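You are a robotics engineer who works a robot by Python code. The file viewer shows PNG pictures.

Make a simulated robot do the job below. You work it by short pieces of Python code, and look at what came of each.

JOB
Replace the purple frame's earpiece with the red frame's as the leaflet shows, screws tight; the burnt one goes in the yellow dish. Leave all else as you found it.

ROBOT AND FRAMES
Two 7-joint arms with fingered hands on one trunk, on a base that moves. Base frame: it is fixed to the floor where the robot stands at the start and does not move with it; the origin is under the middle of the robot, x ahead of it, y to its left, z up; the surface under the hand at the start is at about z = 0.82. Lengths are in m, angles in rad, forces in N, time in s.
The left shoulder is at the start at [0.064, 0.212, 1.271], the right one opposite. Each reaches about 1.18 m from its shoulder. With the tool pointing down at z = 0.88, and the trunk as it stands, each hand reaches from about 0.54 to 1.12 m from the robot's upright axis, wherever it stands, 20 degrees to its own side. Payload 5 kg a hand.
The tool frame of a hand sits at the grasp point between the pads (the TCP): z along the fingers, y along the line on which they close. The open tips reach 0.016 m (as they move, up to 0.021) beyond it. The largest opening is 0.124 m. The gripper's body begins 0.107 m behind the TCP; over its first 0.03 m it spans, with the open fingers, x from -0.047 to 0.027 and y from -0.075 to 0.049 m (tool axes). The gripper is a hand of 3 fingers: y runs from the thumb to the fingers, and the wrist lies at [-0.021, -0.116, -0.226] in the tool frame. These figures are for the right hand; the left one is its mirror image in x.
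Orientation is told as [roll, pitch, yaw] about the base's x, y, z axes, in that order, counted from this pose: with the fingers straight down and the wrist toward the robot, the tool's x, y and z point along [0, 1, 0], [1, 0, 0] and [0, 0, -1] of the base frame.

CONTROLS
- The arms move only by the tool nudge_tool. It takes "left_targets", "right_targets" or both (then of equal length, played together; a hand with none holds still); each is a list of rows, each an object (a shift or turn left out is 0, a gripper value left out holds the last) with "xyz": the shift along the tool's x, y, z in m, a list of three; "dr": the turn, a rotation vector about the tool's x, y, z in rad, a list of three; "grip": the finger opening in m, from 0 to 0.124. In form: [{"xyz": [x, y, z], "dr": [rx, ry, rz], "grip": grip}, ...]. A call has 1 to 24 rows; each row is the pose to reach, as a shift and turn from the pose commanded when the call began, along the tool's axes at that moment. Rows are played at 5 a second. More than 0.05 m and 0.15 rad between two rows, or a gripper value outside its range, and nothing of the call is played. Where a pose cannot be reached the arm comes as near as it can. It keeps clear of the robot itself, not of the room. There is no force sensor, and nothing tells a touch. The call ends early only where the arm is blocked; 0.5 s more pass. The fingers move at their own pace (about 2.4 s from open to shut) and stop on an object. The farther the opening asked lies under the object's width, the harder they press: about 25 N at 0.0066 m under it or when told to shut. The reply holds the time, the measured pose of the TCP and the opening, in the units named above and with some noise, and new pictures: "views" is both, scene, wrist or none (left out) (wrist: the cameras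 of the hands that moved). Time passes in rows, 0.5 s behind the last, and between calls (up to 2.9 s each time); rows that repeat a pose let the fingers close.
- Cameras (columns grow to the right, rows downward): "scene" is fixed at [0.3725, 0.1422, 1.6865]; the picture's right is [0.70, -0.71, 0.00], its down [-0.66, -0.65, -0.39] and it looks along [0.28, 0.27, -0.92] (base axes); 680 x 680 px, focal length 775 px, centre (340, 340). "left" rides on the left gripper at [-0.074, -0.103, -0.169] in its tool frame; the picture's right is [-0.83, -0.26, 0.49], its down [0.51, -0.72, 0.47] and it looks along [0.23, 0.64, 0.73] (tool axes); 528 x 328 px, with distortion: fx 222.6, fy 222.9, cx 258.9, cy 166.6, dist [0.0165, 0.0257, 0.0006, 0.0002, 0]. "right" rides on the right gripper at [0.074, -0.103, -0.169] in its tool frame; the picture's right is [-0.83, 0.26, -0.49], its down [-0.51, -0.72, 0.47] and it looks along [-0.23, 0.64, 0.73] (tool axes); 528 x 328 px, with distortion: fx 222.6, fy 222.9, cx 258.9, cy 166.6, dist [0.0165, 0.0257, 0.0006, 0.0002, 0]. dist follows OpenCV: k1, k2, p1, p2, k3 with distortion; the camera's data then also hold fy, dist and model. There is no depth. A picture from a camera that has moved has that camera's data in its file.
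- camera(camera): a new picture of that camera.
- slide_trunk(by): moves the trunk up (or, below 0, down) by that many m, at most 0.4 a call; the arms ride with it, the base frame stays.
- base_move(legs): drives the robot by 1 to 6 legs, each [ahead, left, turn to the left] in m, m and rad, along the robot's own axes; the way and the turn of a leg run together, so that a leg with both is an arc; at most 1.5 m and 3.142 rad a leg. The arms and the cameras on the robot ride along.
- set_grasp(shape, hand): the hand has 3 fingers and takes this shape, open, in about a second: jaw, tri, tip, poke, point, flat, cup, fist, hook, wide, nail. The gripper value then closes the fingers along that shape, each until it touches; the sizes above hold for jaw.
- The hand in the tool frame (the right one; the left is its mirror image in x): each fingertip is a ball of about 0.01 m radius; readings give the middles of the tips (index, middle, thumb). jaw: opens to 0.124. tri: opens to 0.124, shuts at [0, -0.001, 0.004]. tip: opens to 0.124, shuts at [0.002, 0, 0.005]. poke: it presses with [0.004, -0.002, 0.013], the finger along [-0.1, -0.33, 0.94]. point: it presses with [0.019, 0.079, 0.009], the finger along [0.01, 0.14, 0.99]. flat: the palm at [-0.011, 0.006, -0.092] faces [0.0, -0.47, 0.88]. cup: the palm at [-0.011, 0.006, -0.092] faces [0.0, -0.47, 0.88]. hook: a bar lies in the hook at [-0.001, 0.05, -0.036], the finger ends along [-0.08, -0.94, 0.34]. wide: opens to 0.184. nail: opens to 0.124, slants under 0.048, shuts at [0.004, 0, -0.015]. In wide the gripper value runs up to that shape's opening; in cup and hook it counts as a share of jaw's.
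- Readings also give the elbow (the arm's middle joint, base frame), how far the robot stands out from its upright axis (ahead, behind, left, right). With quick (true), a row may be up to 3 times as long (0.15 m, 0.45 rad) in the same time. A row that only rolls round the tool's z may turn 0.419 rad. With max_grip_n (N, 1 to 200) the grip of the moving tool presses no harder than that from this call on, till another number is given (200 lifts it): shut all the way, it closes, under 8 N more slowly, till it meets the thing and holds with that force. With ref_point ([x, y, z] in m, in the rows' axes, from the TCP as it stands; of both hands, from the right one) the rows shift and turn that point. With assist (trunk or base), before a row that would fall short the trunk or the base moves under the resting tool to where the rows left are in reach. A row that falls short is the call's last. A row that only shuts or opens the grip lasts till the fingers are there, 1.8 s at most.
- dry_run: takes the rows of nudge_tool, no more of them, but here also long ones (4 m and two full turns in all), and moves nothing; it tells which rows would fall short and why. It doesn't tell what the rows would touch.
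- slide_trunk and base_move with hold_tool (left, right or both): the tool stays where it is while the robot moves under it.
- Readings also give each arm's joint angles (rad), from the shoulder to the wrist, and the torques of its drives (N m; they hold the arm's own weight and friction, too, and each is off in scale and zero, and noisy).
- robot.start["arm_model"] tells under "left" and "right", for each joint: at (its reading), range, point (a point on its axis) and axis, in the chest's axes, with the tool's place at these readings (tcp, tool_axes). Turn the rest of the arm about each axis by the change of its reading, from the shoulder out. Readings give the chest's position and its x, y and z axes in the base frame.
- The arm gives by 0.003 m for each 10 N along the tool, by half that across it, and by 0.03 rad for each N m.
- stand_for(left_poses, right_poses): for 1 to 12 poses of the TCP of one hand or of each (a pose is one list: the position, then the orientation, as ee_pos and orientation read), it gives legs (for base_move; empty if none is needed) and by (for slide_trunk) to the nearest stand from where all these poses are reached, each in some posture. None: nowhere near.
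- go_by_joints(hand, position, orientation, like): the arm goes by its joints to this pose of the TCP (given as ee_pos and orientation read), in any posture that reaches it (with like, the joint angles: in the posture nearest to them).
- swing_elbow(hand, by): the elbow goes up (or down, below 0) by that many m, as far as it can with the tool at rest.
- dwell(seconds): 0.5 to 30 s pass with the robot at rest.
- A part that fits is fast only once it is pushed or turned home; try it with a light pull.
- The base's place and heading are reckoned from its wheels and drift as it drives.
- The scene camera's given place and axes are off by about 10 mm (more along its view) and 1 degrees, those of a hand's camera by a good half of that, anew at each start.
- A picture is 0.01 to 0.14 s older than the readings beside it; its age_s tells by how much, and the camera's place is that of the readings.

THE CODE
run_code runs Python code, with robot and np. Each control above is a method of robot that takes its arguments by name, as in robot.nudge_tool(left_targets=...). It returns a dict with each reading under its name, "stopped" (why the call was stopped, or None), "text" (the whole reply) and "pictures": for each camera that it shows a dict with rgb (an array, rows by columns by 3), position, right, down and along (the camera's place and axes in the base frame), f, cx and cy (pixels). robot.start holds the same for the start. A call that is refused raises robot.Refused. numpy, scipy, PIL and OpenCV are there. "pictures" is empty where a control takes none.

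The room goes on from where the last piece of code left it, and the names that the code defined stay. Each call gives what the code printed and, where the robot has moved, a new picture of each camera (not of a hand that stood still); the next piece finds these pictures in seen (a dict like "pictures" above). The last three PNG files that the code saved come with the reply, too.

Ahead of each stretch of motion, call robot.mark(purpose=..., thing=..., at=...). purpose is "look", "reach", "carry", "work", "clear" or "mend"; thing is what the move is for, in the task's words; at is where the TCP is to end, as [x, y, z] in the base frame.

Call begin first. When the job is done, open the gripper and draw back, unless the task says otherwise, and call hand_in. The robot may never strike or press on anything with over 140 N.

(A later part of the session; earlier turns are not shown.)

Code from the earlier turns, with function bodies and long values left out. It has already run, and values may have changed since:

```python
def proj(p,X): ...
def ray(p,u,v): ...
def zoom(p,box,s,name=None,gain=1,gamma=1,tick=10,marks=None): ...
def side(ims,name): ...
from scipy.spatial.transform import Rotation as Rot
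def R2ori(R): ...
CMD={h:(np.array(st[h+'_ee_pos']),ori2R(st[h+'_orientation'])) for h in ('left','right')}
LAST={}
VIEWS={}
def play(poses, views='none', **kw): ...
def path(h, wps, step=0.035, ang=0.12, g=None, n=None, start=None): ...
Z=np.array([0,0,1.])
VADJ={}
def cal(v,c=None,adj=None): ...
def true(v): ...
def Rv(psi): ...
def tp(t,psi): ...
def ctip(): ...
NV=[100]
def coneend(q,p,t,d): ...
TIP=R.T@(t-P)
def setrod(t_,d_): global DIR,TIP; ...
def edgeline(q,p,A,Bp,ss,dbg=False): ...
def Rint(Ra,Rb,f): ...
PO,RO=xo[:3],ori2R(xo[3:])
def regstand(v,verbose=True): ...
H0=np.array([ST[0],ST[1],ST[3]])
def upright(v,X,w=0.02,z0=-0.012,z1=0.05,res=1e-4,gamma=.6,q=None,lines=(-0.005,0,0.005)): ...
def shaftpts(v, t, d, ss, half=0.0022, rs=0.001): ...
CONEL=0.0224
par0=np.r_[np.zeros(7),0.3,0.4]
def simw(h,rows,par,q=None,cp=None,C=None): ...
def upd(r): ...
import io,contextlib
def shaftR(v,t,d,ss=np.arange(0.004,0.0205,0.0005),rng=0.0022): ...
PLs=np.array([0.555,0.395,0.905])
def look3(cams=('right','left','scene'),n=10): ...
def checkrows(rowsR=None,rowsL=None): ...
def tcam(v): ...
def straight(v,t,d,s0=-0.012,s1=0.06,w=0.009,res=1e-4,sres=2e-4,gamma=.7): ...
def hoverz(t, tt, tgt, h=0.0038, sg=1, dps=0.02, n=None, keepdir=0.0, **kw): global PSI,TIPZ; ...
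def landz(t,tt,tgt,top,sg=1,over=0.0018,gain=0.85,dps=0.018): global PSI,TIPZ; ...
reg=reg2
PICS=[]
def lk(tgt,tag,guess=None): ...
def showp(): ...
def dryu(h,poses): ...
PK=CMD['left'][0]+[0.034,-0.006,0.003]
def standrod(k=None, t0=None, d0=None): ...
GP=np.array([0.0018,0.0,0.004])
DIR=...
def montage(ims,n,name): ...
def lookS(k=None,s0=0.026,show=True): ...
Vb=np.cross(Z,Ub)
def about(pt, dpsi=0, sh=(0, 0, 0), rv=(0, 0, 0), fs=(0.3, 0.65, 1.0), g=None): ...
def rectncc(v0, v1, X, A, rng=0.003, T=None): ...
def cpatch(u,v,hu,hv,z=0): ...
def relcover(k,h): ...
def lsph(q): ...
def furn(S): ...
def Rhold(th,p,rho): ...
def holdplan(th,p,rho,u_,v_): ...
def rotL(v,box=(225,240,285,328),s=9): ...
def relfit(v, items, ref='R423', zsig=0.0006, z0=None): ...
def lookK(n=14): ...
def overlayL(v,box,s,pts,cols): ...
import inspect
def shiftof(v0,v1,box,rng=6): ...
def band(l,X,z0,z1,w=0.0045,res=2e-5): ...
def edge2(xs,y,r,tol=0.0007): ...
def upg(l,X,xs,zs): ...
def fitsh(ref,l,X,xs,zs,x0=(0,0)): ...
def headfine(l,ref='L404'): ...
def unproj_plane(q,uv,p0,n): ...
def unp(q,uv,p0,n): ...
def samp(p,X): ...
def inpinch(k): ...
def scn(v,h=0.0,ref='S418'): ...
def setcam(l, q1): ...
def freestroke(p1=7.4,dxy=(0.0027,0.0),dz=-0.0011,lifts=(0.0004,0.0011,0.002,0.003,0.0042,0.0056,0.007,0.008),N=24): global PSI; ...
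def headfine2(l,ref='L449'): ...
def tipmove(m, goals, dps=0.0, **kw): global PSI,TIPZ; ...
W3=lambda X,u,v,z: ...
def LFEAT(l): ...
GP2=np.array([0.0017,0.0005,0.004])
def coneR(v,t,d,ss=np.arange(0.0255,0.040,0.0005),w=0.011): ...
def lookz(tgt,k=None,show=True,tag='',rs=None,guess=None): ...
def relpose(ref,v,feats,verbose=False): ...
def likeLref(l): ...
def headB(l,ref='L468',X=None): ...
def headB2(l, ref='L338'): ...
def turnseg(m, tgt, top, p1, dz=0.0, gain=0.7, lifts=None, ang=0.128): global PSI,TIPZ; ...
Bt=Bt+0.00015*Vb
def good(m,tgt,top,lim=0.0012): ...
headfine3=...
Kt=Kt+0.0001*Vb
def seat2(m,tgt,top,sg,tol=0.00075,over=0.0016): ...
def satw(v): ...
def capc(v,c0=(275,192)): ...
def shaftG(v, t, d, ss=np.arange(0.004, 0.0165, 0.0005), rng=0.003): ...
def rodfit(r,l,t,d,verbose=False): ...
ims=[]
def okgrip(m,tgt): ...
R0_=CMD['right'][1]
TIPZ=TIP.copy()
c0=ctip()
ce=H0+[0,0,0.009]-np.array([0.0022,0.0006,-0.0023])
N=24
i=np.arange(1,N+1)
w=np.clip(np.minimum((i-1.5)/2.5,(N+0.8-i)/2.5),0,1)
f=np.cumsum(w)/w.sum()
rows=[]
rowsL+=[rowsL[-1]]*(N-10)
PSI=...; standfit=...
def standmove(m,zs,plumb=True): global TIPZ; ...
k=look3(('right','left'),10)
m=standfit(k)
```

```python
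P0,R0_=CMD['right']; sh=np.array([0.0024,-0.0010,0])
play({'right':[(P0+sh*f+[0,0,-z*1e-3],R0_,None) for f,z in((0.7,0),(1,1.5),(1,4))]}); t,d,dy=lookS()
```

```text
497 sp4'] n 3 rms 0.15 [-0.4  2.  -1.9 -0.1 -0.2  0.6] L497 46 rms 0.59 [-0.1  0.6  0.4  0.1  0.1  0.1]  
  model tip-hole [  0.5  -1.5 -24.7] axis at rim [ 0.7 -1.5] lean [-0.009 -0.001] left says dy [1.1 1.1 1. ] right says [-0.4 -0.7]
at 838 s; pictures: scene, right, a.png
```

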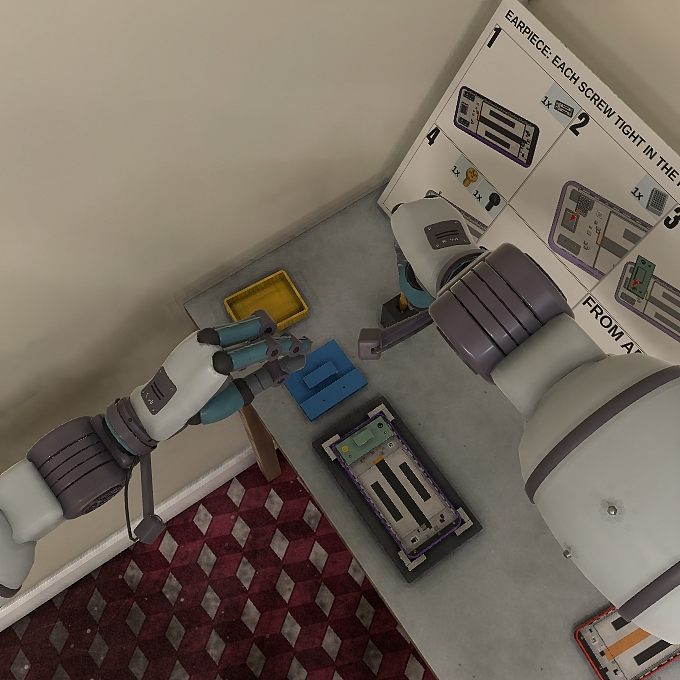

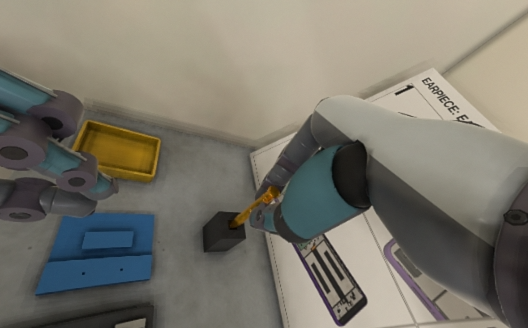

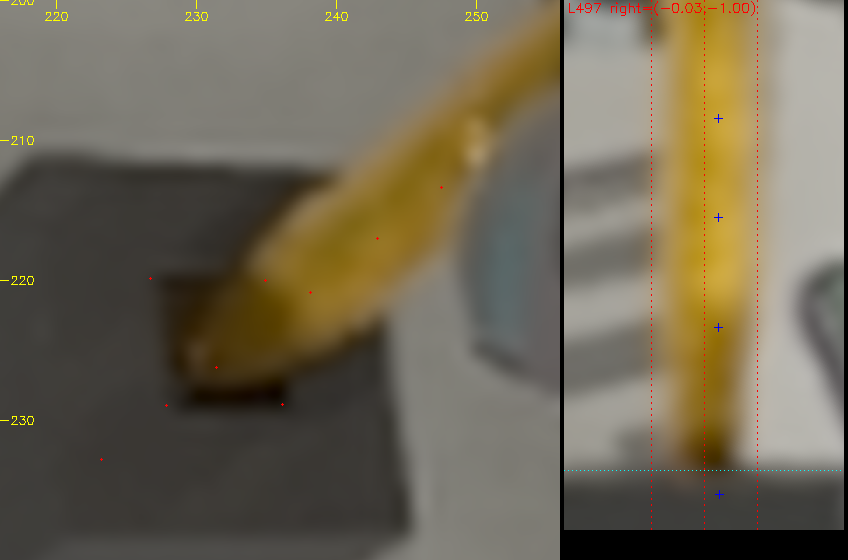

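```python
P0,R0_=CMD['right']; sh=np.array([-0.0003,0.0004,0])
play({'right':[(P0+sh+[0,0,-z*1e-3],R0_,None) for z in(2,5,8)]}); t,d,dy=lookS(s0=0.036); print(np.round(capc('R%d'%(NV[0]+100)),1),np.round(capc('R497'),1),LAST['right_ee_pos'],CMD['right'][0])
```

```text
498 sp5'] n 4 rms 0.10 [-0.3  2.4 -3.6  0.  -0.1  1.4] L498 45 rms 0.51 [ 0.   0.7  0.4  0.1 -0.1  0.2]  
  model tip-hole [  0.7  -0.5 -33.7] axis at rim [ 1.1 -0.4] lean [-0.009 -0.002] left says dy [-7.8  0.5 10.4] right says [-5.4 -8.2]
[ 274.7  240.9 -331.7] [271.9 192.4   7.3] [0.6971, 0.3522, 0.9259] [0.6953 0.3537 0.9263]
at 839 s; pictures: scene, right, a.png
```

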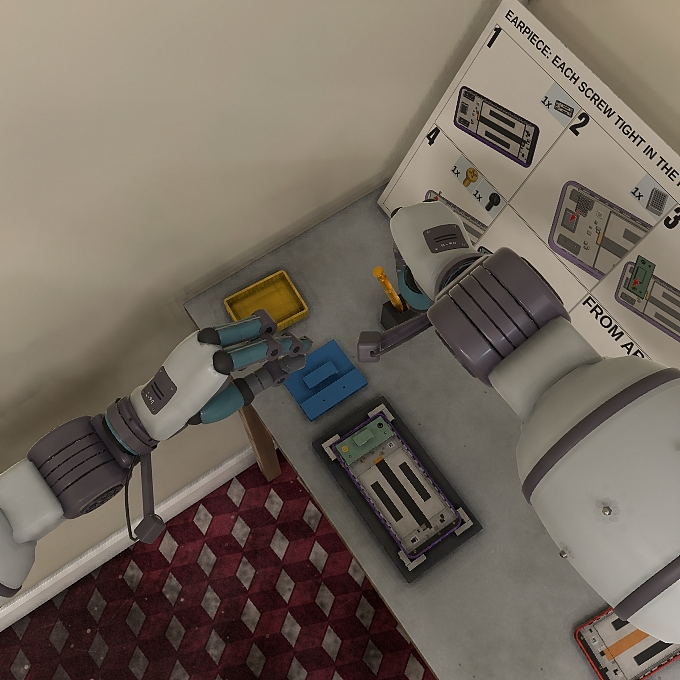

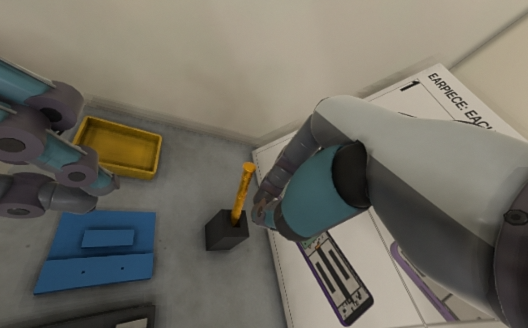

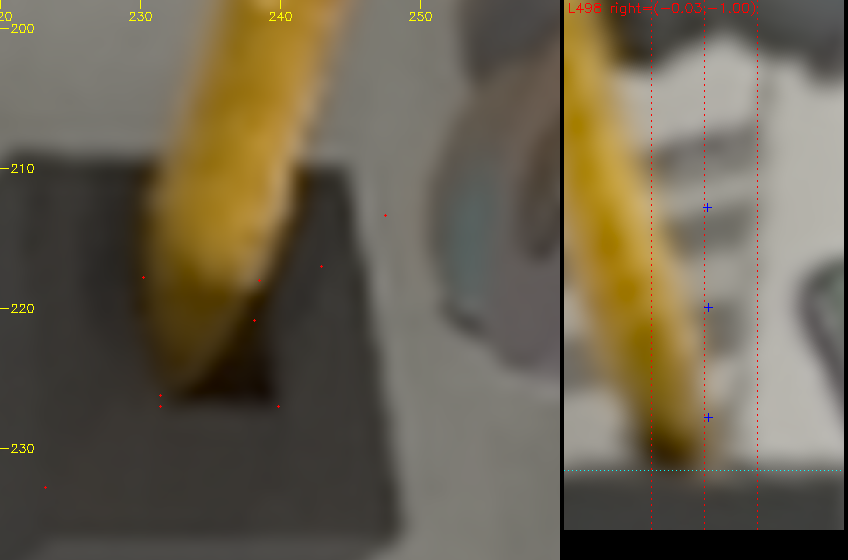

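```python
k=look3(n=12); print(LAST['right_fingertips'])
qr,qs=cal('R%d'%k),cal('S%d'%k,adj=np.zeros(6))
d0=np.array([0.25,-0.29,-0.92]); d0/=np.linalg.norm(d0); t0=H0+[-0.003,0.003,0]+0.028*d0
src=inspect.getsource(standrod).replace('np.arange(0.044,0.082,0.001)','np.arange(0.034,0.082,0.001)').replace('np.arange(0.046,0.066,0.001)','np.arange(0.040,0.095,0.001)').replace('np.arange(0.048,0.085,0.001)','np.arange(0.044,0.095,0.001)').replace('def standrod','def standrod2').replace('b=fit(0.08,(1,0.2,1))','b=fit(0.08,(1,1,1))'); exec(src)
t0,d0,tt,dt=standrod2(k,t0,d0); print(t0,d0)
```

```text
[[0.0042, 0.007, 0.0041], [-0.0115, -0.0046, -0.0668], [0.0, -0.008, 0.003]]
499 tip-hole [  3.3  -6.5 -25.5] lean [ 0.188 -0.302] tool tip [ -0.8 -11.2  75.6] at pinch [25.05  6.47] res [[-0.0, 0.1, -0.1], [-0.0, 0.1, -0.1]] [-0.3  2.4 -3.5]
[0.6958 0.3511 0.8468] [ 0.1881 -0.3023 -0.9345]
at 839 s; pictures: a.png
```

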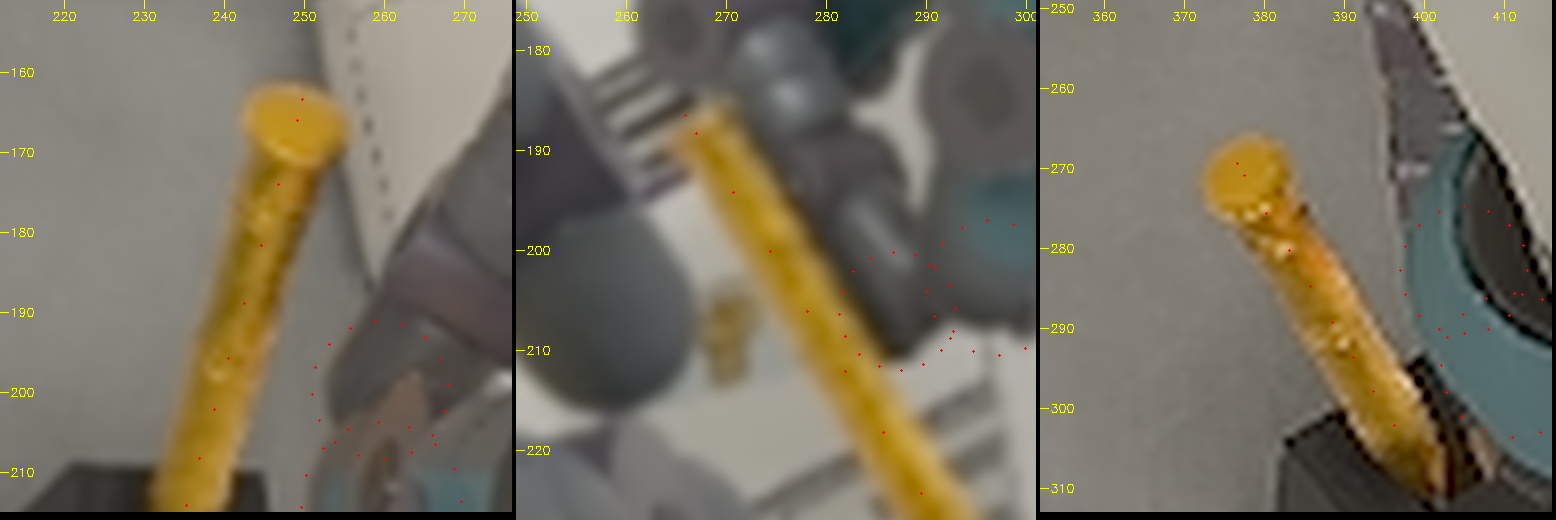

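```python
t0=t0+0.002*d0; DG=np.array([-0.015,-0.062,0.998]); DG/=np.linalg.norm(DG); setrod(np.array([0.0004,-0.0049,0.086]),DG); TIPZ=TIP.copy()
def Ronto(psi,dw):
    R=Rv(psi); ax=np.cross(R@DIR,dw); s=np.linalg.norm(ax); return Rot.from_rotvec(ax/s*np.arcsin(s)).as_matrix()@R
RG=Ronto(7.2,d0); P0,R0_=CMD['right']; bias0=np.array([0.0018,0.0004,-0.0025]); Pg=t0-0.0825*d0-RG@np.array([0.0018,0.0002,0.004])-bias0
xs_=RG[:,0]; rows=[]
for f,off,g_ in((0.12,None,0.015),(0.35,None,0.03),(0.6,-0.021,0.04),(0.82,-0.016,0.042),(0.95,-0.009,0.038),(1,-0.003,0.032),(1,0,0.03),(1,0,0.03)):
    Pm=Pg-0.022*xs_; p=P0+(Pm-P0)*f/0.6 if off is None else Pg+off*xs_; rows.append((p,Rint(R0_,RG,f),g_))
print(np.round(R2ori(RG),2),Pg,[np.round(x[1].T@(t0-0.0825*d0-x[0]-bias0)*1e3,0).tolist() for x in rows])
c=checkrows(rows,None); txt=dryu('right',rows); print(txt)
if c>0.012 and 'every row' in txt:
    robot.mark(purpose='mend',thing='screwdriver',at=[float(x) for x in Pg])
    r=play({'right':rows},max_grip_n=5); k=look3(('right','left'),10)
    with contextlib.redirect_stdout(io.StringIO()): reg('R%d'%k)
    tt,dt,g=inpinch(k); print(LAST['right_fingertips'],LAST['right_finger_gap'],np.round(capc('R%d'%k),1),np.round(capc('R447'),1))
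    side([zoom(VIEWS['R%d'%k_],(225,175,290,235),7,gamma=.7,tick=10,marks=proj(tcam('R%d'%k_),GP)) for k_ in(447,k)]+[zoom(VIEWS['L%d'%k],(250,170,310,230),7,gamma=.7)],'a.png')
```

```text
[-0.33  0.07  0.92] [0.6793 0.3748 0.9289] [[25.0, 5.0, 3.0], [24.0, 2.0, 5.0], [22.0, -0.0, 7.0], [18.0, -0.0, 5.0], [11.0, 0.0, 4.0], [5.0, 0.0, 4.0], [2.0, 0.0, 4.0], [2.0, 0.0, 4.0]]
hands 0.068 room R [0.08  0.308 0.103] L [0.052 0.587 0.037] err 0.000 0.000 end R [ 2.   -0.1  -1.81  1.34 -2.14  1.02 -2.49  1.26] L [-0.    0.61  0.14  2.03  0.42  0.24  0.42  0.9 ]
every row is in reach
500 tool tip [-0.  -4.1 85.5] dir [-0.017 -0.062  0.998] at pinch [1.32 0.95] pinchx [0.77, 0.19] true-cmd [ 1.1 -0.2 -3.4]
[[0.0022, 0.0244, 0.0055], [-0.0126, -0.004, -0.0569], [0.0002, -0.0247, 0.0025]] 0.0292 [276.4 194.4   7. ] [274.3 194.2   7.1]
at 841 s; pictures: scene, right, a.png
```

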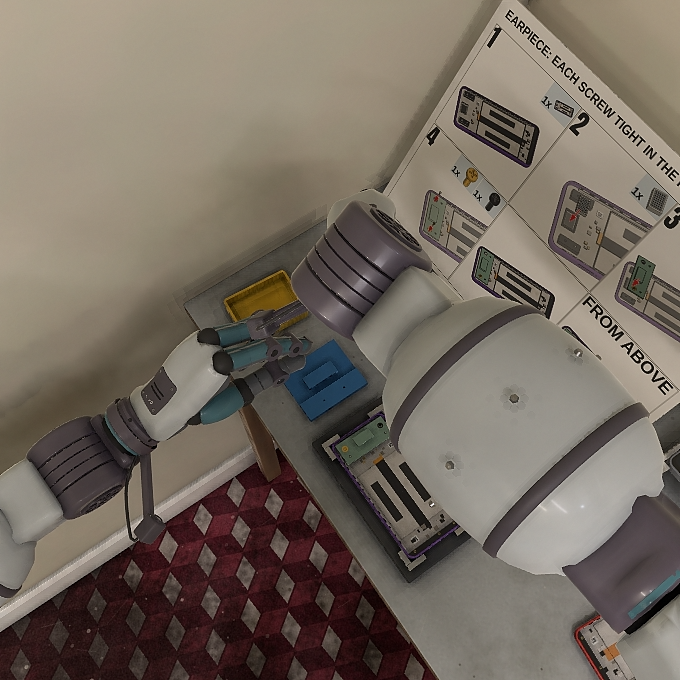

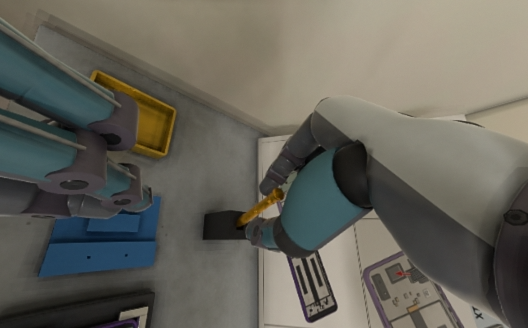

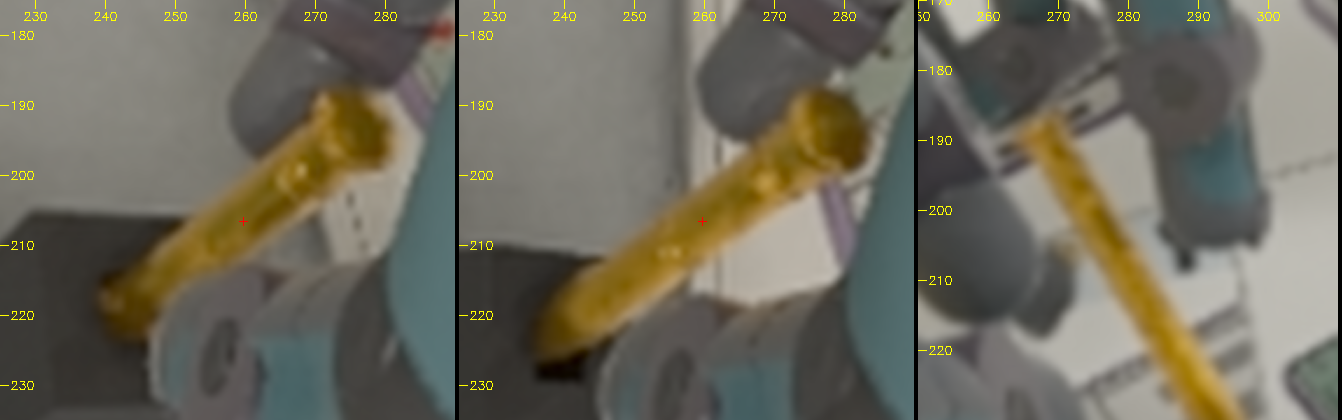

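```python
P0,R0_=CMD['right']; P1=P0+R0_@np.array([-0.0003,0.0003,0])
r=play({'right':[(P1,R0_,0.0)]},max_grip_n=5); print(LAST['right_fingertips'],LAST['right_finger_gap'])
r=play({'right':[(P1,R0_,0.0)]},max_grip_n=11); print(LAST['right_fingertips'],LAST['right_finger_gap'])
k=look3(('right','left'),10)
with contextlib.redirect_stdout(io.StringIO()): reg('R%d'%k)
tt,dt,g=inpinch(k); print(np.round(capc('R%d'%k),1),np.round(capc('R448'),1))
side([zoom(VIEWS['R%d'%k_],(225,175,290,235),7,gamma=.7,tick=10,marks=proj(tcam('R%d'%k_),GP)) for k_ in(448,k)]+[zoom(VIEWS['L%d'%k],(250,170,310,230),7,gamma=.7)],'a.png')
```

```text
[[0.003, 0.0099, 0.0051], [-0.0131, -0.0047, -0.0617], [-0.0003, -0.0149, 0.003]] 0.0035
[[0.0028, 0.0091, 0.0056], [-0.0132, -0.0028, -0.0697], [-0.0004, -0.0136, 0.0034]] 0.0024
501 tool tip [ 1.  -4.4 85.1] dir [-0.017 -0.064  0.998] at pinch [2.39 0.76] pinchx [0.67, -0.04] true-cmd [ 1.7 -0.8 -3.5]
[275.3 197.2   7.2] [274.8 194.5   7.3]
at 843 s; pictures: scene, right, a.png
```

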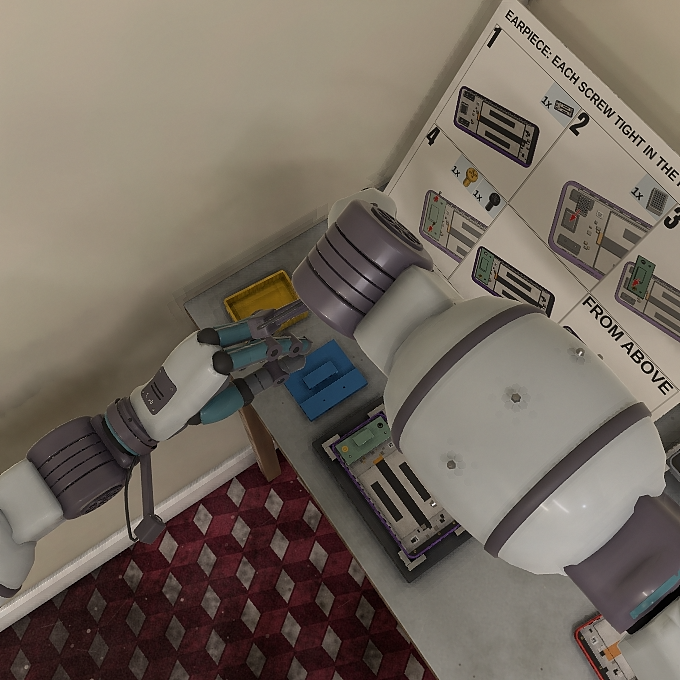

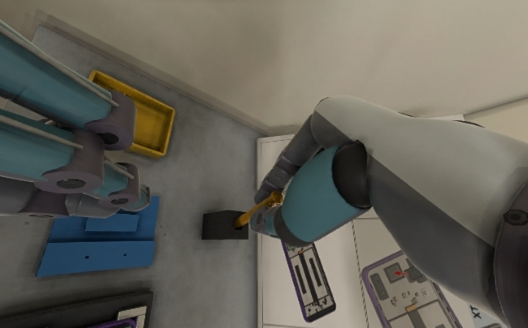

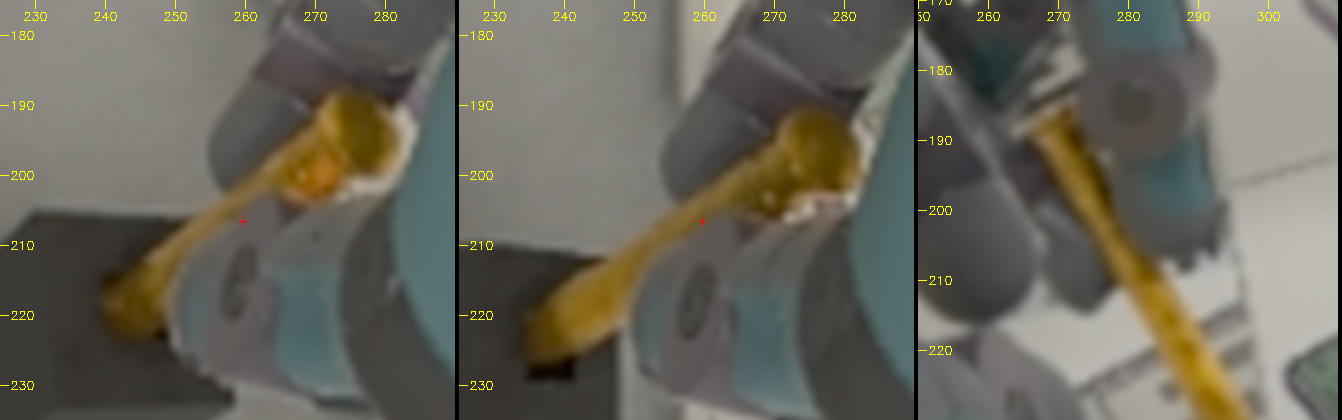

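```python
P0,R0_=CMD['right']; tt=np.array([0.001,-0.0044,0.0851]); dn=tt-np.array([0.0016,-0.0012,0.004]); setrod(tt,dn); TIPZ=TIP.copy(); c0=ctip()
up=[(P0-d0*s,R0_,0.0) for s in(0.002,0.007,0.016,0.028,0.04,0.05)]
cs=c0-d0*0.05; ce=Kt+[0,0,0.0085]-np.array([0.0012,-0.0008,-0.0024]); N=13; car=[]; PSI=7.34
for j in range(1,N+1):
    x=j/N; e=min(1,x*1.15); e=e*e*(3-2*e); p=cs+(ce-cs)*e; p[2]=np.interp(x,[0,0.15,0.4,0.8,1],[cs[2],cs[2]+0.007,cs[2]+0.003,ce[2]+0.009,ce[2]]); Rr=Rint(R0_,Rv(PSI),min(1,e*1.3)); car.append((p-Rr@TIP,Rr,0.0))
rowsR=up+car; PL0,RL0=CMD['left']; rl=path('left',[(PK+[-0.0012,0,0],RO)],n=8); rowsL=[(PL0,RL0,None)]*(len(rowsR)-6)+rl; rowsR+=[rowsR[-1]]*2
if checkrows(rowsR,rowsL)>0.015:
    robot.mark(purpose='carry',thing='screwdriver',at=[float(x) for x in rowsR[-1][0]])
    r=play({'right':rowsR,'left':rowsL},max_grip_n=16); PICS.clear(); m=lk(Kt,'over'); headfine3('L%d'%(NV[0]+100)); showp(); print(LAST['right_fingertips'])
```

```text
hands 0.038 room R [0.067 0.216 0.105] L [0.048 0.586 0.033] err 0.000 0.000 end R [ 1.8   0.27 -1.56  1.77 -2.11  0.96 -2.59  1.17] L [0.25 0.59 0.01 1.88 0.41 0.19 0.41 0.87]
over   502 t848 psi 7.34 tip [-1.7 -6.5  6.5] tool [-0.1 -9.7 85.3] pinch [ 1.6 -2. ] bias [ 1.2 -2.1 -4.1] lean [-0.015 -0.055] el 1.17 q6 0.96
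L502 head (array([0.07, 0.  ]), np.float64(0.993)) shank 0.19 ring (array([0.27, 0.08]), np.float64(0.986)) frame (array([0.08, 0.02]), np.float64(0.985))
[[0.0028, 0.0091, 0.0056], [-0.0135, -0.003, -0.0714], [0.0003, -0.0145, 0.0033]]
at 848 s; pictures: scene, right, left, a.png
```

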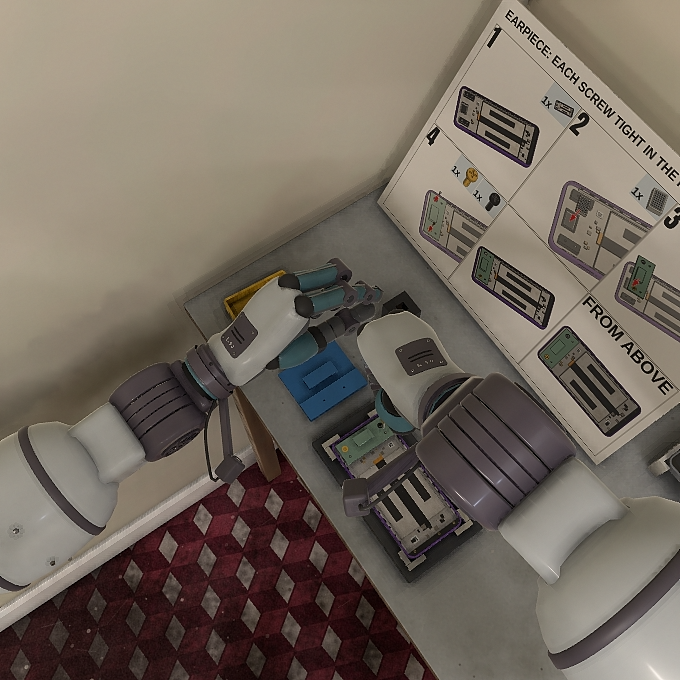

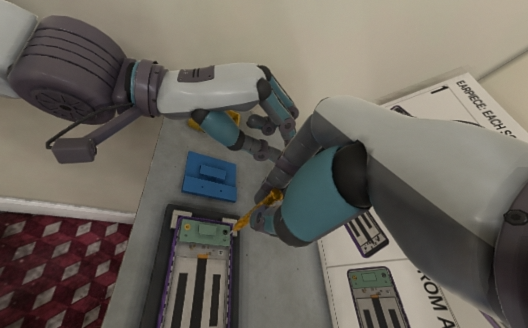

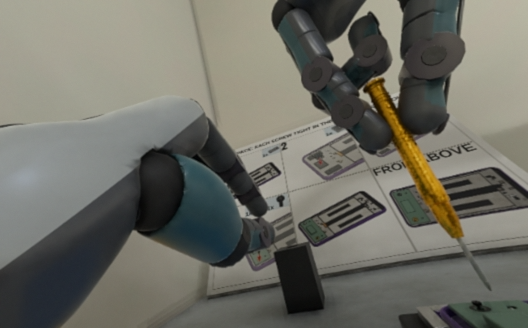

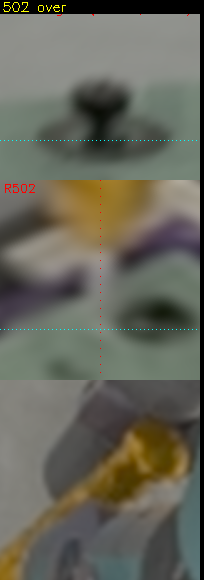

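```python
GP=np.array([0.0016,-0.002,0.004]); GP2=GP.copy(); setrod(m[2],m[3]); TIPZ=TIP.copy()
rows=[tp(Kt+[0,0,0.003],p) for p in np.r_[np.linspace(7.3,1.9,44),np.linspace(1.9,7.35,44)]]
o=simw('right',rows,par0); print(np.round(o[::6],2)); checkrows(rows,None)
```

```text
[[ 1.76  0.3  -1.55  1.8  -2.2   0.93 -2.52  1.15  0.  ]
 [ 1.69  0.16 -1.52  1.85 -2.6   1.51 -1.73  1.12  0.  ]
 [ 1.7  -0.05 -1.54  1.65 -2.54  2.01 -1.13  1.12  0.  ]
 [ 1.99 -0.25 -1.83  1.3  -1.79  2.01 -0.37  1.25  0.01]
 [ 2.04 -0.37 -1.96  0.93 -1.24  2.01  0.13  1.26  0.  ]
 [ 2.   -0.31 -1.94  0.78 -0.86  1.91  0.7   1.25  0.  ]
 [ 2.01 -0.09 -1.88  1.02 -0.67  1.47  1.32  1.25  0.  ]
 [ 2.09  0.13 -1.96  1.4  -0.67  0.81  1.94  1.29  0.  ]
 [ 2.02  0.03 -1.88  1.2  -0.66  1.17  1.62  1.26  0.  ]
 [ 1.99 -0.22 -1.88  0.86 -0.76  1.74  1.01  1.24  0.  ]
 [ 2.04 -0.38 -2.02  0.81 -0.99  1.97  0.37  1.26  0.  ]
 [ 2.19 -0.39 -2.12  1.12 -1.26  1.84 -0.17  1.32  0.  ]
 [ 2.3  -0.29 -2.12  1.5  -1.65  1.58 -0.56  1.38  0.  ]
 [ 2.34 -0.11 -2.14  1.79 -2.09  1.23 -0.95  1.4   0.  ]
 [ 2.36  0.05 -2.21  1.85 -2.37  0.66 -1.45  1.41  0.  ]]
hands 0.026 room R [0.054 0.187 0.105] L [0.048 0.587 0.033] err 0.037 0.000 end R [ 2.42  0.04 -2.31  1.79 -2.33  0.26 -1.74  1.43] L [0.26 0.59 0.01 1.88 0.41 0.18 0.41 0.87]
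at 848 s; pictures: none, as the robot has not moved
```

```python
robot.mark(purpose='mend',thing='black screw',at=[float(x) for x in tp(Kt+[0,0,0.0024],PSI)[0]])
r=upd(robot.swing_elbow(hand='right',by=0.1)); print(r['stopped'],LAST['right_elbow'],LAST['right_joint angles'])
Kt=Kt-0.0001*Vb; PICS.clear(); m=lk(Kt,'over')
if okgrip(m,Kt): hoverz(m[0],m[2],Kt,0.0046,-1,dps=0.012); m=lk(Kt,'hover')
showp()
```

```text
None [0.4886, -0.2649, 1.2631] [2.021, 0.251, -1.812, 1.772, -2.03, 0.75, -2.445]
over   503 t849 psi 7.34 tip [-2.1 -6.3  6.6] tool [-0.3 -9.3 85.6] pinch [ 1.4 -1.5] bias [ 0.3 -2.3 -3.6] lean [-0.015 -0.053] el 1.26 q6 0.75
hover  504 t850 psi 7.30 tip [0.6 1.  5.4] tool [ 0.1 -9.4 85.5] pinch [ 0.8 -0.6] bias [ 1.3 -1.4 -2.8] lean [-0.026 -0.002] el 1.25 q6 0.73
at 850 s; pictures: scene, a.png
```

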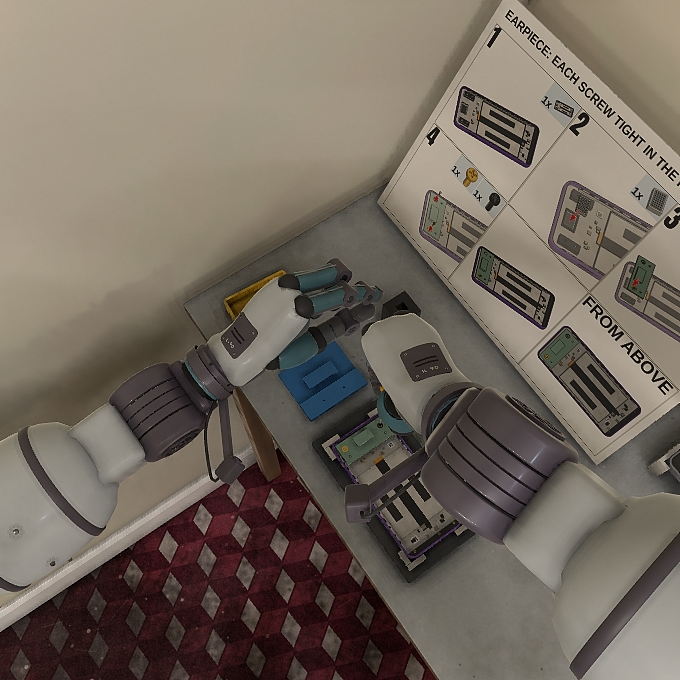

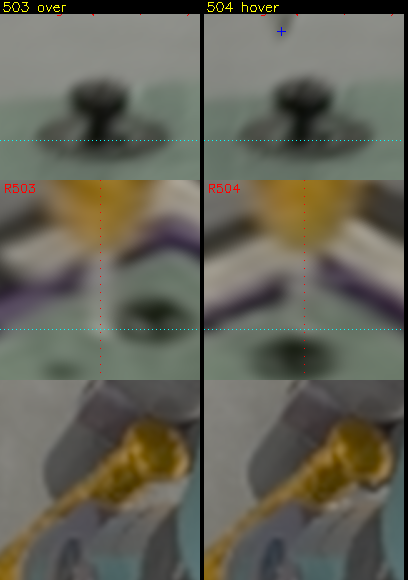

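```python
PICS.clear(); landz(m[0],m[2],Kt,0.0024,-1,0.0016,dps=0.012); m=lk(Kt,'land',Kt+[0,0,0.0024])
if good(m,Kt,0.0024,0.001):
    m=turnseg(m,Kt,0.0024,4.5,-0.0004,gain=1.0); headfine3('L%d'%(NV[0]+100))
showp()
```

```text
land   505 t851 psi 7.27 tip [-0.7  0.6  2.8] tool [  0.5 -10.4  84.9] pinch [ 1.7 -1.4] bias [ 1.4 -0.3 -1.4] lean [-0.025 -0.01 ] el 1.24 q6 0.76
turn   506 t856 psi 4.50 tip [ 3.5 -2.9  0.6] tool [ 4.  -7.9 86.4] pinch [ 4.2 -2. ] bias [ 3.5 -1.  -2. ] lean [ 0.015 -0.019] el 1.26 q6 2.01
L506 head (array([-0.01, -0.26]), np.float64(0.929)) shank 0.1 ring (array([0.09, 0.12]), np.float64(0.936)) frame (array([0.01, 0.07]), np.float64(0.988))
at 856 s; pictures: scene, right, a.png
```

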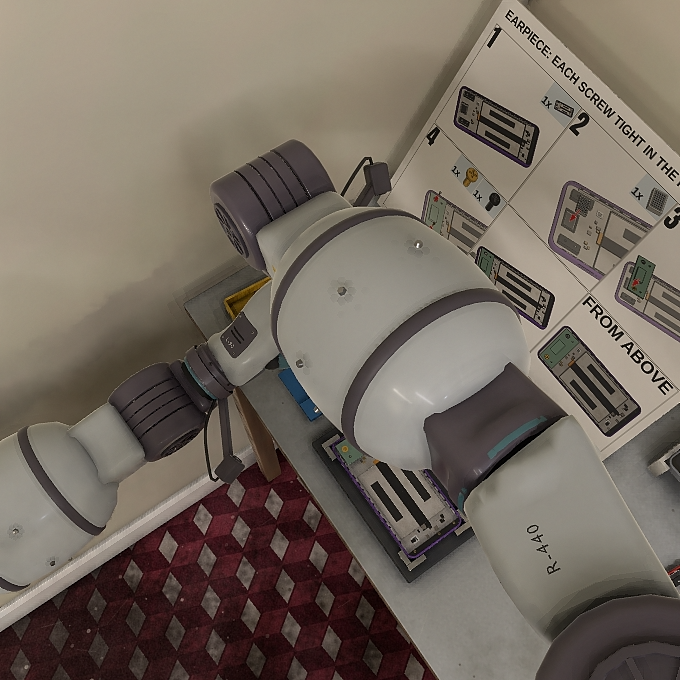

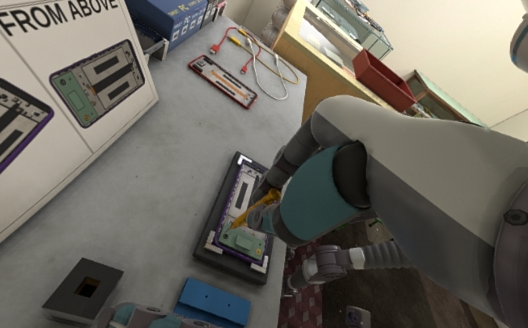

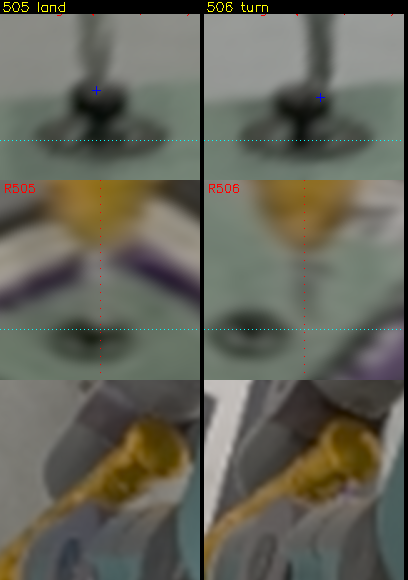

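```python
for k_ in(501,502,503,504,505,506):
    lg=VIEWS['R%d'%k_]['log']; F=np.array(lg['right_fingertips'])*1e3; print(k_,F[0],F[2],lg['right_finger_gap'],np.round(capc('R%d'%k_),1),lg['right_joint torques'])
side([zoom(VIEWS['R%d'%k_],(220,180,290,245),6,gamma=.7,tick=10,marks=proj(tcam('R%d'%k_),GP2)) for k_ in(505,506,462,494)],'a.png')
side([upright('L%d'%k_,Kt+[0,0,0.09],w=0.03,z0=-0.04,z1=0.035,res=1.4e-4,lines=(0,)) for k_ in(506,462,494)],'b.png')
for k_ in list(range(314,343,1))+list(range(346,368)):
    if 'R%d'%k_ in VIEWS:
        lg=VIEWS['R%d'%k_]['log']; F=np.array(lg['right_fingertips'])*1e3; print(k_,'%.1f'%(lg['right_orientation'][2]%6.283),F[0][:2],F[2][:2],np.round(capc('R%d'%k_)[:2],1),end=' | ')
```

```text
501 [2.8 9.1 5.6] [ -0.4 -13.6   3.4] 0.0024 [275.3 197.2   7.2] [44.17, 0.3, 19.0, -0.56, -0.68, -0.45, 0.45]
502 [2.8 9.1 5.6] [  0.3 -14.5   3.3] 0.0011 [275.2 195.    7.2] [41.18, -1.39, 19.64, 2.04, -0.1, -1.11, 0.19]
503 [2.8 9.1 5.6] [  0.3 -14.5   3.3] 0.0011 [275.1 195.    7.2] [42.76, 0.61, 20.41, -0.71, -0.07, -0.86, 0.38]
504 [2.8 9.1 5.6] [  0.3 -14.5   3.3] 0.0011 [274.8 195.5   7.6] [42.24, -0.01, 19.91, 0.11, -0.4, -0.81, 0.53]
505 [2.8 9.1 5.6] [  0.3 -14.5   3.3] 0.0011 [275.  194.5   7.1] [40.56, 0.44, 18.35, -1.3, -0.25, -0.31, 0.26]
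506 [5.9 8.9 6.3] [  4.1 -13.3   4. ] 0.0011 [272.9 194.7   7.3] [41.47, 0.84, 14.61, -4.32, -0.19, 1.77, 0.29]
314 2.2 [ 3.8 12.8] [ -0.8 -12.2] [274.3 193.2] | 315 4.6 [ 3.3 11.5] [  1.  -11.8] [277.7 195.8] | 316 4.7 [ 3.3 11.5] [  1.  -11.8] [277.6 195.9] | 317 4.8 [ 3.3 11.1] [  0.2 -11. ] [270.6 197.6] | 318 4.9 [ 4.  11.2] [  0.2 -11. ] [270.7 197.3] | 319 4.9 [ 4.  11.2] [  0.2 -11. ] [274.1 193.5] | 320 5.8 [3.2 9.1] [ 1.5 -8.5] [272.4 196.3] | 321 0.7 [3.2 9.1] [ 1.5 -8.5] [271.8 195.7] | 322 0.7 [3.2 9.1] [ 1.5 -8.5] [272.1 196.2] | 323 1.8 [3.6 8.3] [ -0.5 -10. ] [272.  197.4] | 324 1.9 [3.8 8. ] [ 0.8 -9.5] [272.  197.1] | 325 2.0 [3.8 8. ] [ 0.8 -9.5] [271.9 197. ] | 326 4.5 [4.5 7.9] [-0.5 -9.7] [274.6 195.6] | 327 4.5 [4.5 7.9] [-0.5 -9.7] [274.6 195.6] | 328 4.6 [3.2 8.1] [ 0.4 -9.1] [274.1 195. ] | 329 4.6 [3.3 7.2] [ 0.7 -8.2] [273.9 194.7] | 330 4.7 [3.3 7.2] [ 0.7 -8.2] [273.4 194.3] | 331 4.7 [3.3 7.2] [ 0.7 -8.2] [273.9 193.8] | 332 0.9 [4.  8.2] [ 1.2 -9.1] [272.5 194.4] | 333 0.9 [4.  8.2] [ 1.2 -9.1] [272.7 195.3] | 334 1.8 [4.  8.2] [ 1.2 -9.1] [272.6 195.2] | 335 1.9 [4.  8.2] [ 1.2 -9.1] [272.9 194.9] | 336 4.5 [4.  8.2] [ 1.2 -9.1] [274.  194.8] | 337 0.9 [2.5 8.1] [ 0.2 -8.1] [274. 195.] | 338 0.9 [2.5 8.1] [ 0.2 -8.1] [273.3 195.1] | 339 1.8 [3.9 8.3] [ 0.2 -8.1] [272.6 195.5] | 340 1.9 [3.9 8.3] [ 0.2 -8.1] [272.8 195. ] | 341 4.5 [3.2 7.9] [ 0.4 -9.4] [272.9 194.7] | 342 0.9 [3.2 7.9] [  1.1 -10.4] [272.7 194.8] | 346 1.9 [3.1 8.1] [  1.9 -10.1] [272.5 194.8] | 347 4.5 [4.  9.2] [ 0.6 -9.4] [272.1 193.7] | 348 0.9 [4.  8.2] [ 0.6 -9.4] [273.7 193.5] | 349 0.9 [1.7 8. ] [ 0.6 -9.4] [273.2 193. ] | 350 1.8 [1.7 8. ] [ 0.9 -7.7] [272.5 193.1] | 351 1.9 [3.3 9.6] [ 0.9 -7.7] [273.5 192.5] | 352 4.5 [4.  8.4] [ 0.4 -8.3] [273.5 190.4] | 353 0.9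 [4.  8.4] [ 0.4 -8.3] [274.5 191.2] | 354 0.9 [4.  8.4] [ 0.4 -8.3] [274.7 190.8] | 355 1.8 [4.  8.4] [ 0.4 -9.3] [272.7 192.2] | 356 1.9 [4.  8.4] [ 0.4 -9.3] [272.8 192.2] | 357 1.9 [4.  8.4] [ 0.4 -9.3] [272.8 191.6] | 358 4.5 [4.  8.4] [ 0.4 -9.3] [272.9 191.5] | 359 0.9 [4.  8.4] [ 0.4 -9.3] [273.8 191.1] | 360 0.9 [4.  8.4] [ 0.4 -9.3] [273.  191.8] | 361 1.8 [4.  8.4] [ 0.4 -9.3] [272.3 192.2] | 362 1.9 [4.  8.4] [ 0.4 -9.3] [273.3 192.2] | 363 4.5 [4.  8.4] [  1.2 -10. ] [272.5 191.4] | 364 0.9 [4.  8.4] [ -0.3 -10.1] [273.7 191.3] | 365 0.9 [4.  8.4] [ 0.7 -9.6] [273.2 192.1] | 366 1.8 [3.  9.8] [ 2.  -8.7] [269.9 191.3] | 367 1.9 [3.  9.8] [ 2.  -8.7] [269.8 191.6] |
at 856 s; pictures: a.png, b.png
```

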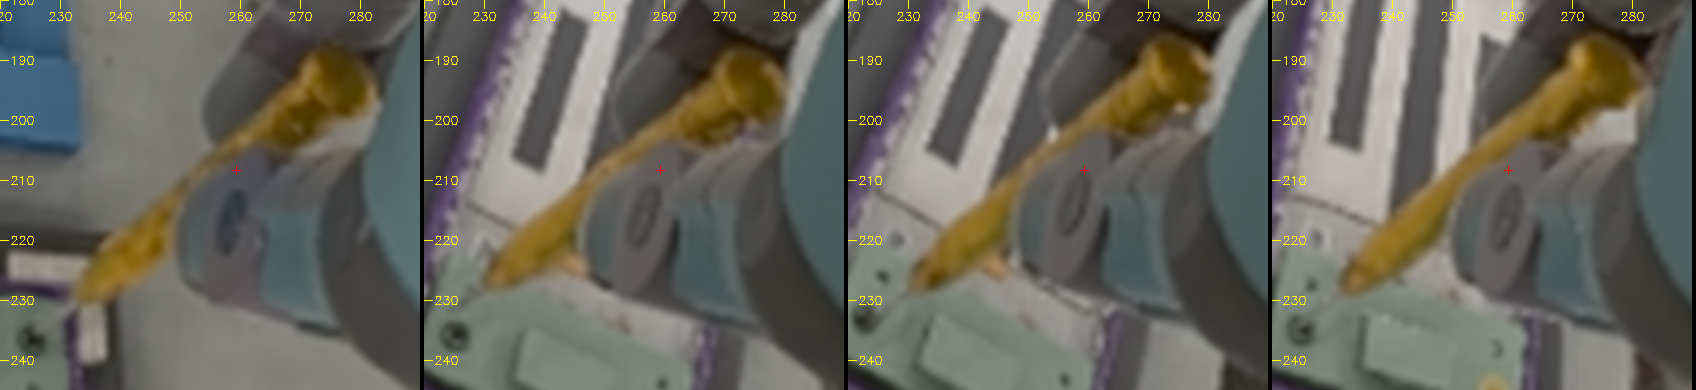

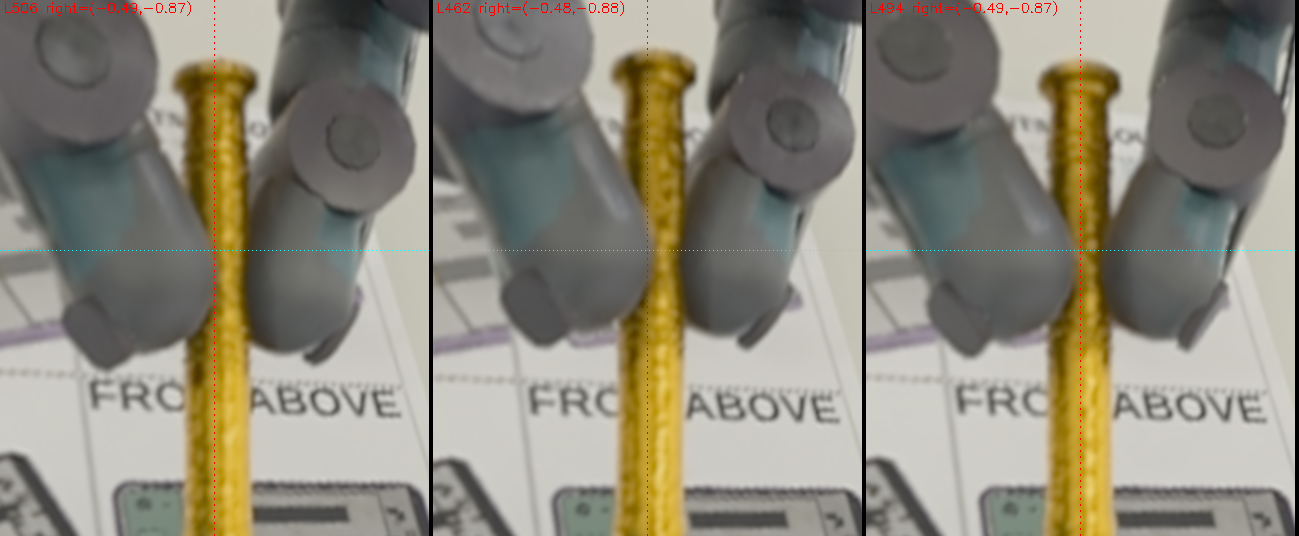

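```python
PICS.clear(); t=m[0]; GP=np.array([0.004,-0.002,0.004]); GP2=GP.copy()
tipmove(m,[t+[0,0,0.0036],t+[-0.0008,0.0007,0.0056],Kt+[0.0006,-0.0005,0.0062],Kt+[0,0,0.0054]],dps=0.0); m=lk(Kt,'lift'); showp()
for v in('L483','L484','L485','L490','L493','L502','L504','L%d'%(NV[0]+100)): headfine3(v)
print(LAST['right_fingertips'])
```

```text
lift   507 t857 psi 4.50 tip [ 1.2 -0.8  5.5] tool [ 4.2 -7.9 86.4] pinch [ 4.1 -1.5] bias [ 4.4 -1.7 -2. ] lean [ 0.021 -0.015] el 1.27 q6 2.02
L483 head (array([-0.12,  0.09]), np.float64(0.995)) shank -0.01 ring (array([0.01, 0.11]), np.float64(0.988)) frame (array([-0.11,  0.18]), np.float64(0.98))
L484 head (array([-0.06,  0.13]), np.float64(0.995)) shank -0.06 ring (array([-0.04,  0.11]), np.float64(0.966)) frame (array([-0.11,  0.12]), np.float64(0.983))
L485 head (array([-0.09,  0.13]), np.float64(0.994)) shank -0.03 ring (array([0.  , 0.13]), np.float64(0.97)) frame (array([-0.04,  0.21]), np.float64(0.978))
L490 head (array([-0.11,  0.01]), np.float64(0.993)) shank -0.01 ring (array([0.  , 0.09]), np.float64(0.97)) frame (array([-0.1 ,  0.11]), np.float64(0.986))
L493 head (array([-0.11,  0.01]), np.float64(0.99)) shank -0.09 ring (array([-0.04,  0.1 ]), np.float64(0.962)) frame (array([-0.13,  0.11]), np.float64(0.987))
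L502 head (array([-0.03, -0.01]), np.float64(0.993)) shank 0.1 ring (array([0.18, 0.07]), np.float64(0.986)) frame (array([-0.02,  0.  ]), np.float64(0.985))
L504 head (array([0.01, 0.09]), np.float64(0.993)) shank 0.08 ring (array([0.11, 0.15]), np.float64(0.975)) frame (array([0.01, 0.24]), np.float64(0.986))
L507 head (array([-0.03, -0.14]), np.float64(0.991)) shank 0.07 ring (array([0.05, 0.11]), np.float64(0.978)) frame (array([0.05, 0.14]), np.float64(0.976))
[[0.0059, 0.0089, 0.0063], [-0.0135, -0.003, -0.0714], [0.0041, -0.0133, 0.004]]
at 857 s; pictures: scene, right, a.png
```

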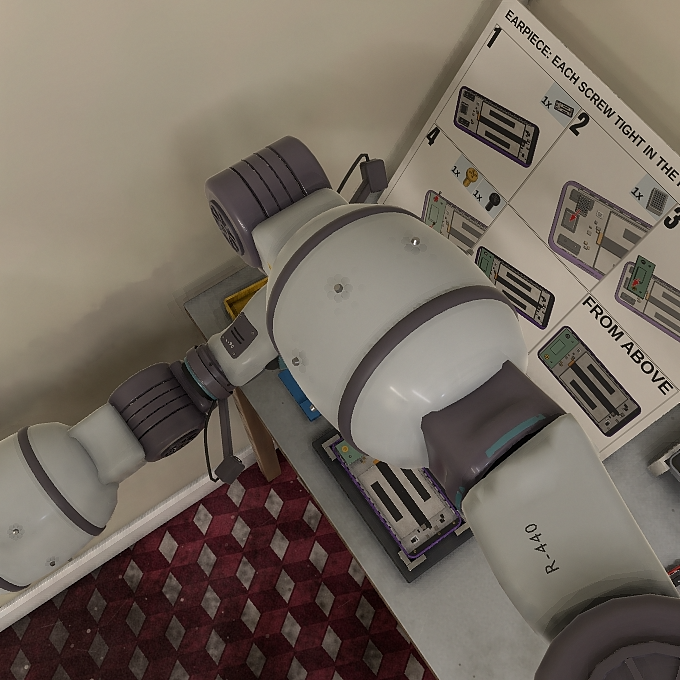

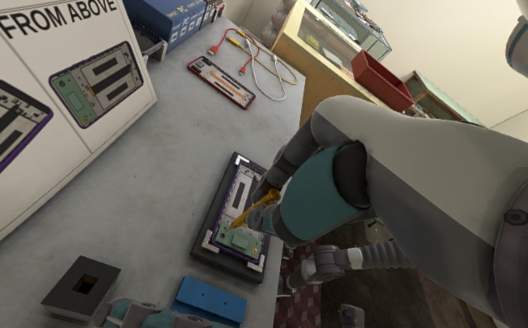

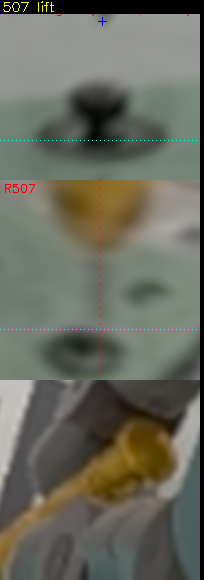

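```python
PICS.clear(); robot.mark(purpose='mend',thing='black screw',at=[float(x) for x in tp(Kt+[0,0,0.0024],7.4)[0]])
landz(m[0],m[2],Kt,0.0022,1,0.0022,dps=0.012); m=lk(Kt,'land',Kt+[0,0,0.0022])
if good(m,Kt,0.0022,0.001):
    m=turnseg(m,Kt,0.0024,7.45,-0.0004,gain=1.0,lifts=(0.001,0.003,0.0054,0.007),ang=0.13); headfine3('L%d'%(NV[0]+100))
showp(); print(LAST['right_fingertips'])
```

```text
land   508 t858 psi 4.54 tip [0.1 0.7 2.3] tool [ 4.6 -7.5 86.7] pinch [ 4.2 -1.9] bias [ 4.  -0.4  0.6] lean [ 0.023 -0.021] el 1.27 q6 2.01
lift   509 t864 psi 7.45 tip [ 2.1 -1.2  7.3] tool [ 2.2 -7.1 85. ] pinch [ 5.2 -2.1] bias [ 1.7 -1.1 -2.7] lean [0.026 0.02 ] el 1.33 q6 0.46
L509 head (array([-0.03,  0.06]), np.float64(0.994)) shank 0.11 ring (array([0.04, 0.12]), np.float64(0.964)) frame (array([0.06, 0.21]), np.float64(0.968))
[[0.0027, 0.0092, 0.0058], [-0.0135, -0.003, -0.0714], [0.0021, -0.0137, 0.0037]]
at 864 s; pictures: scene, right, a.png
```

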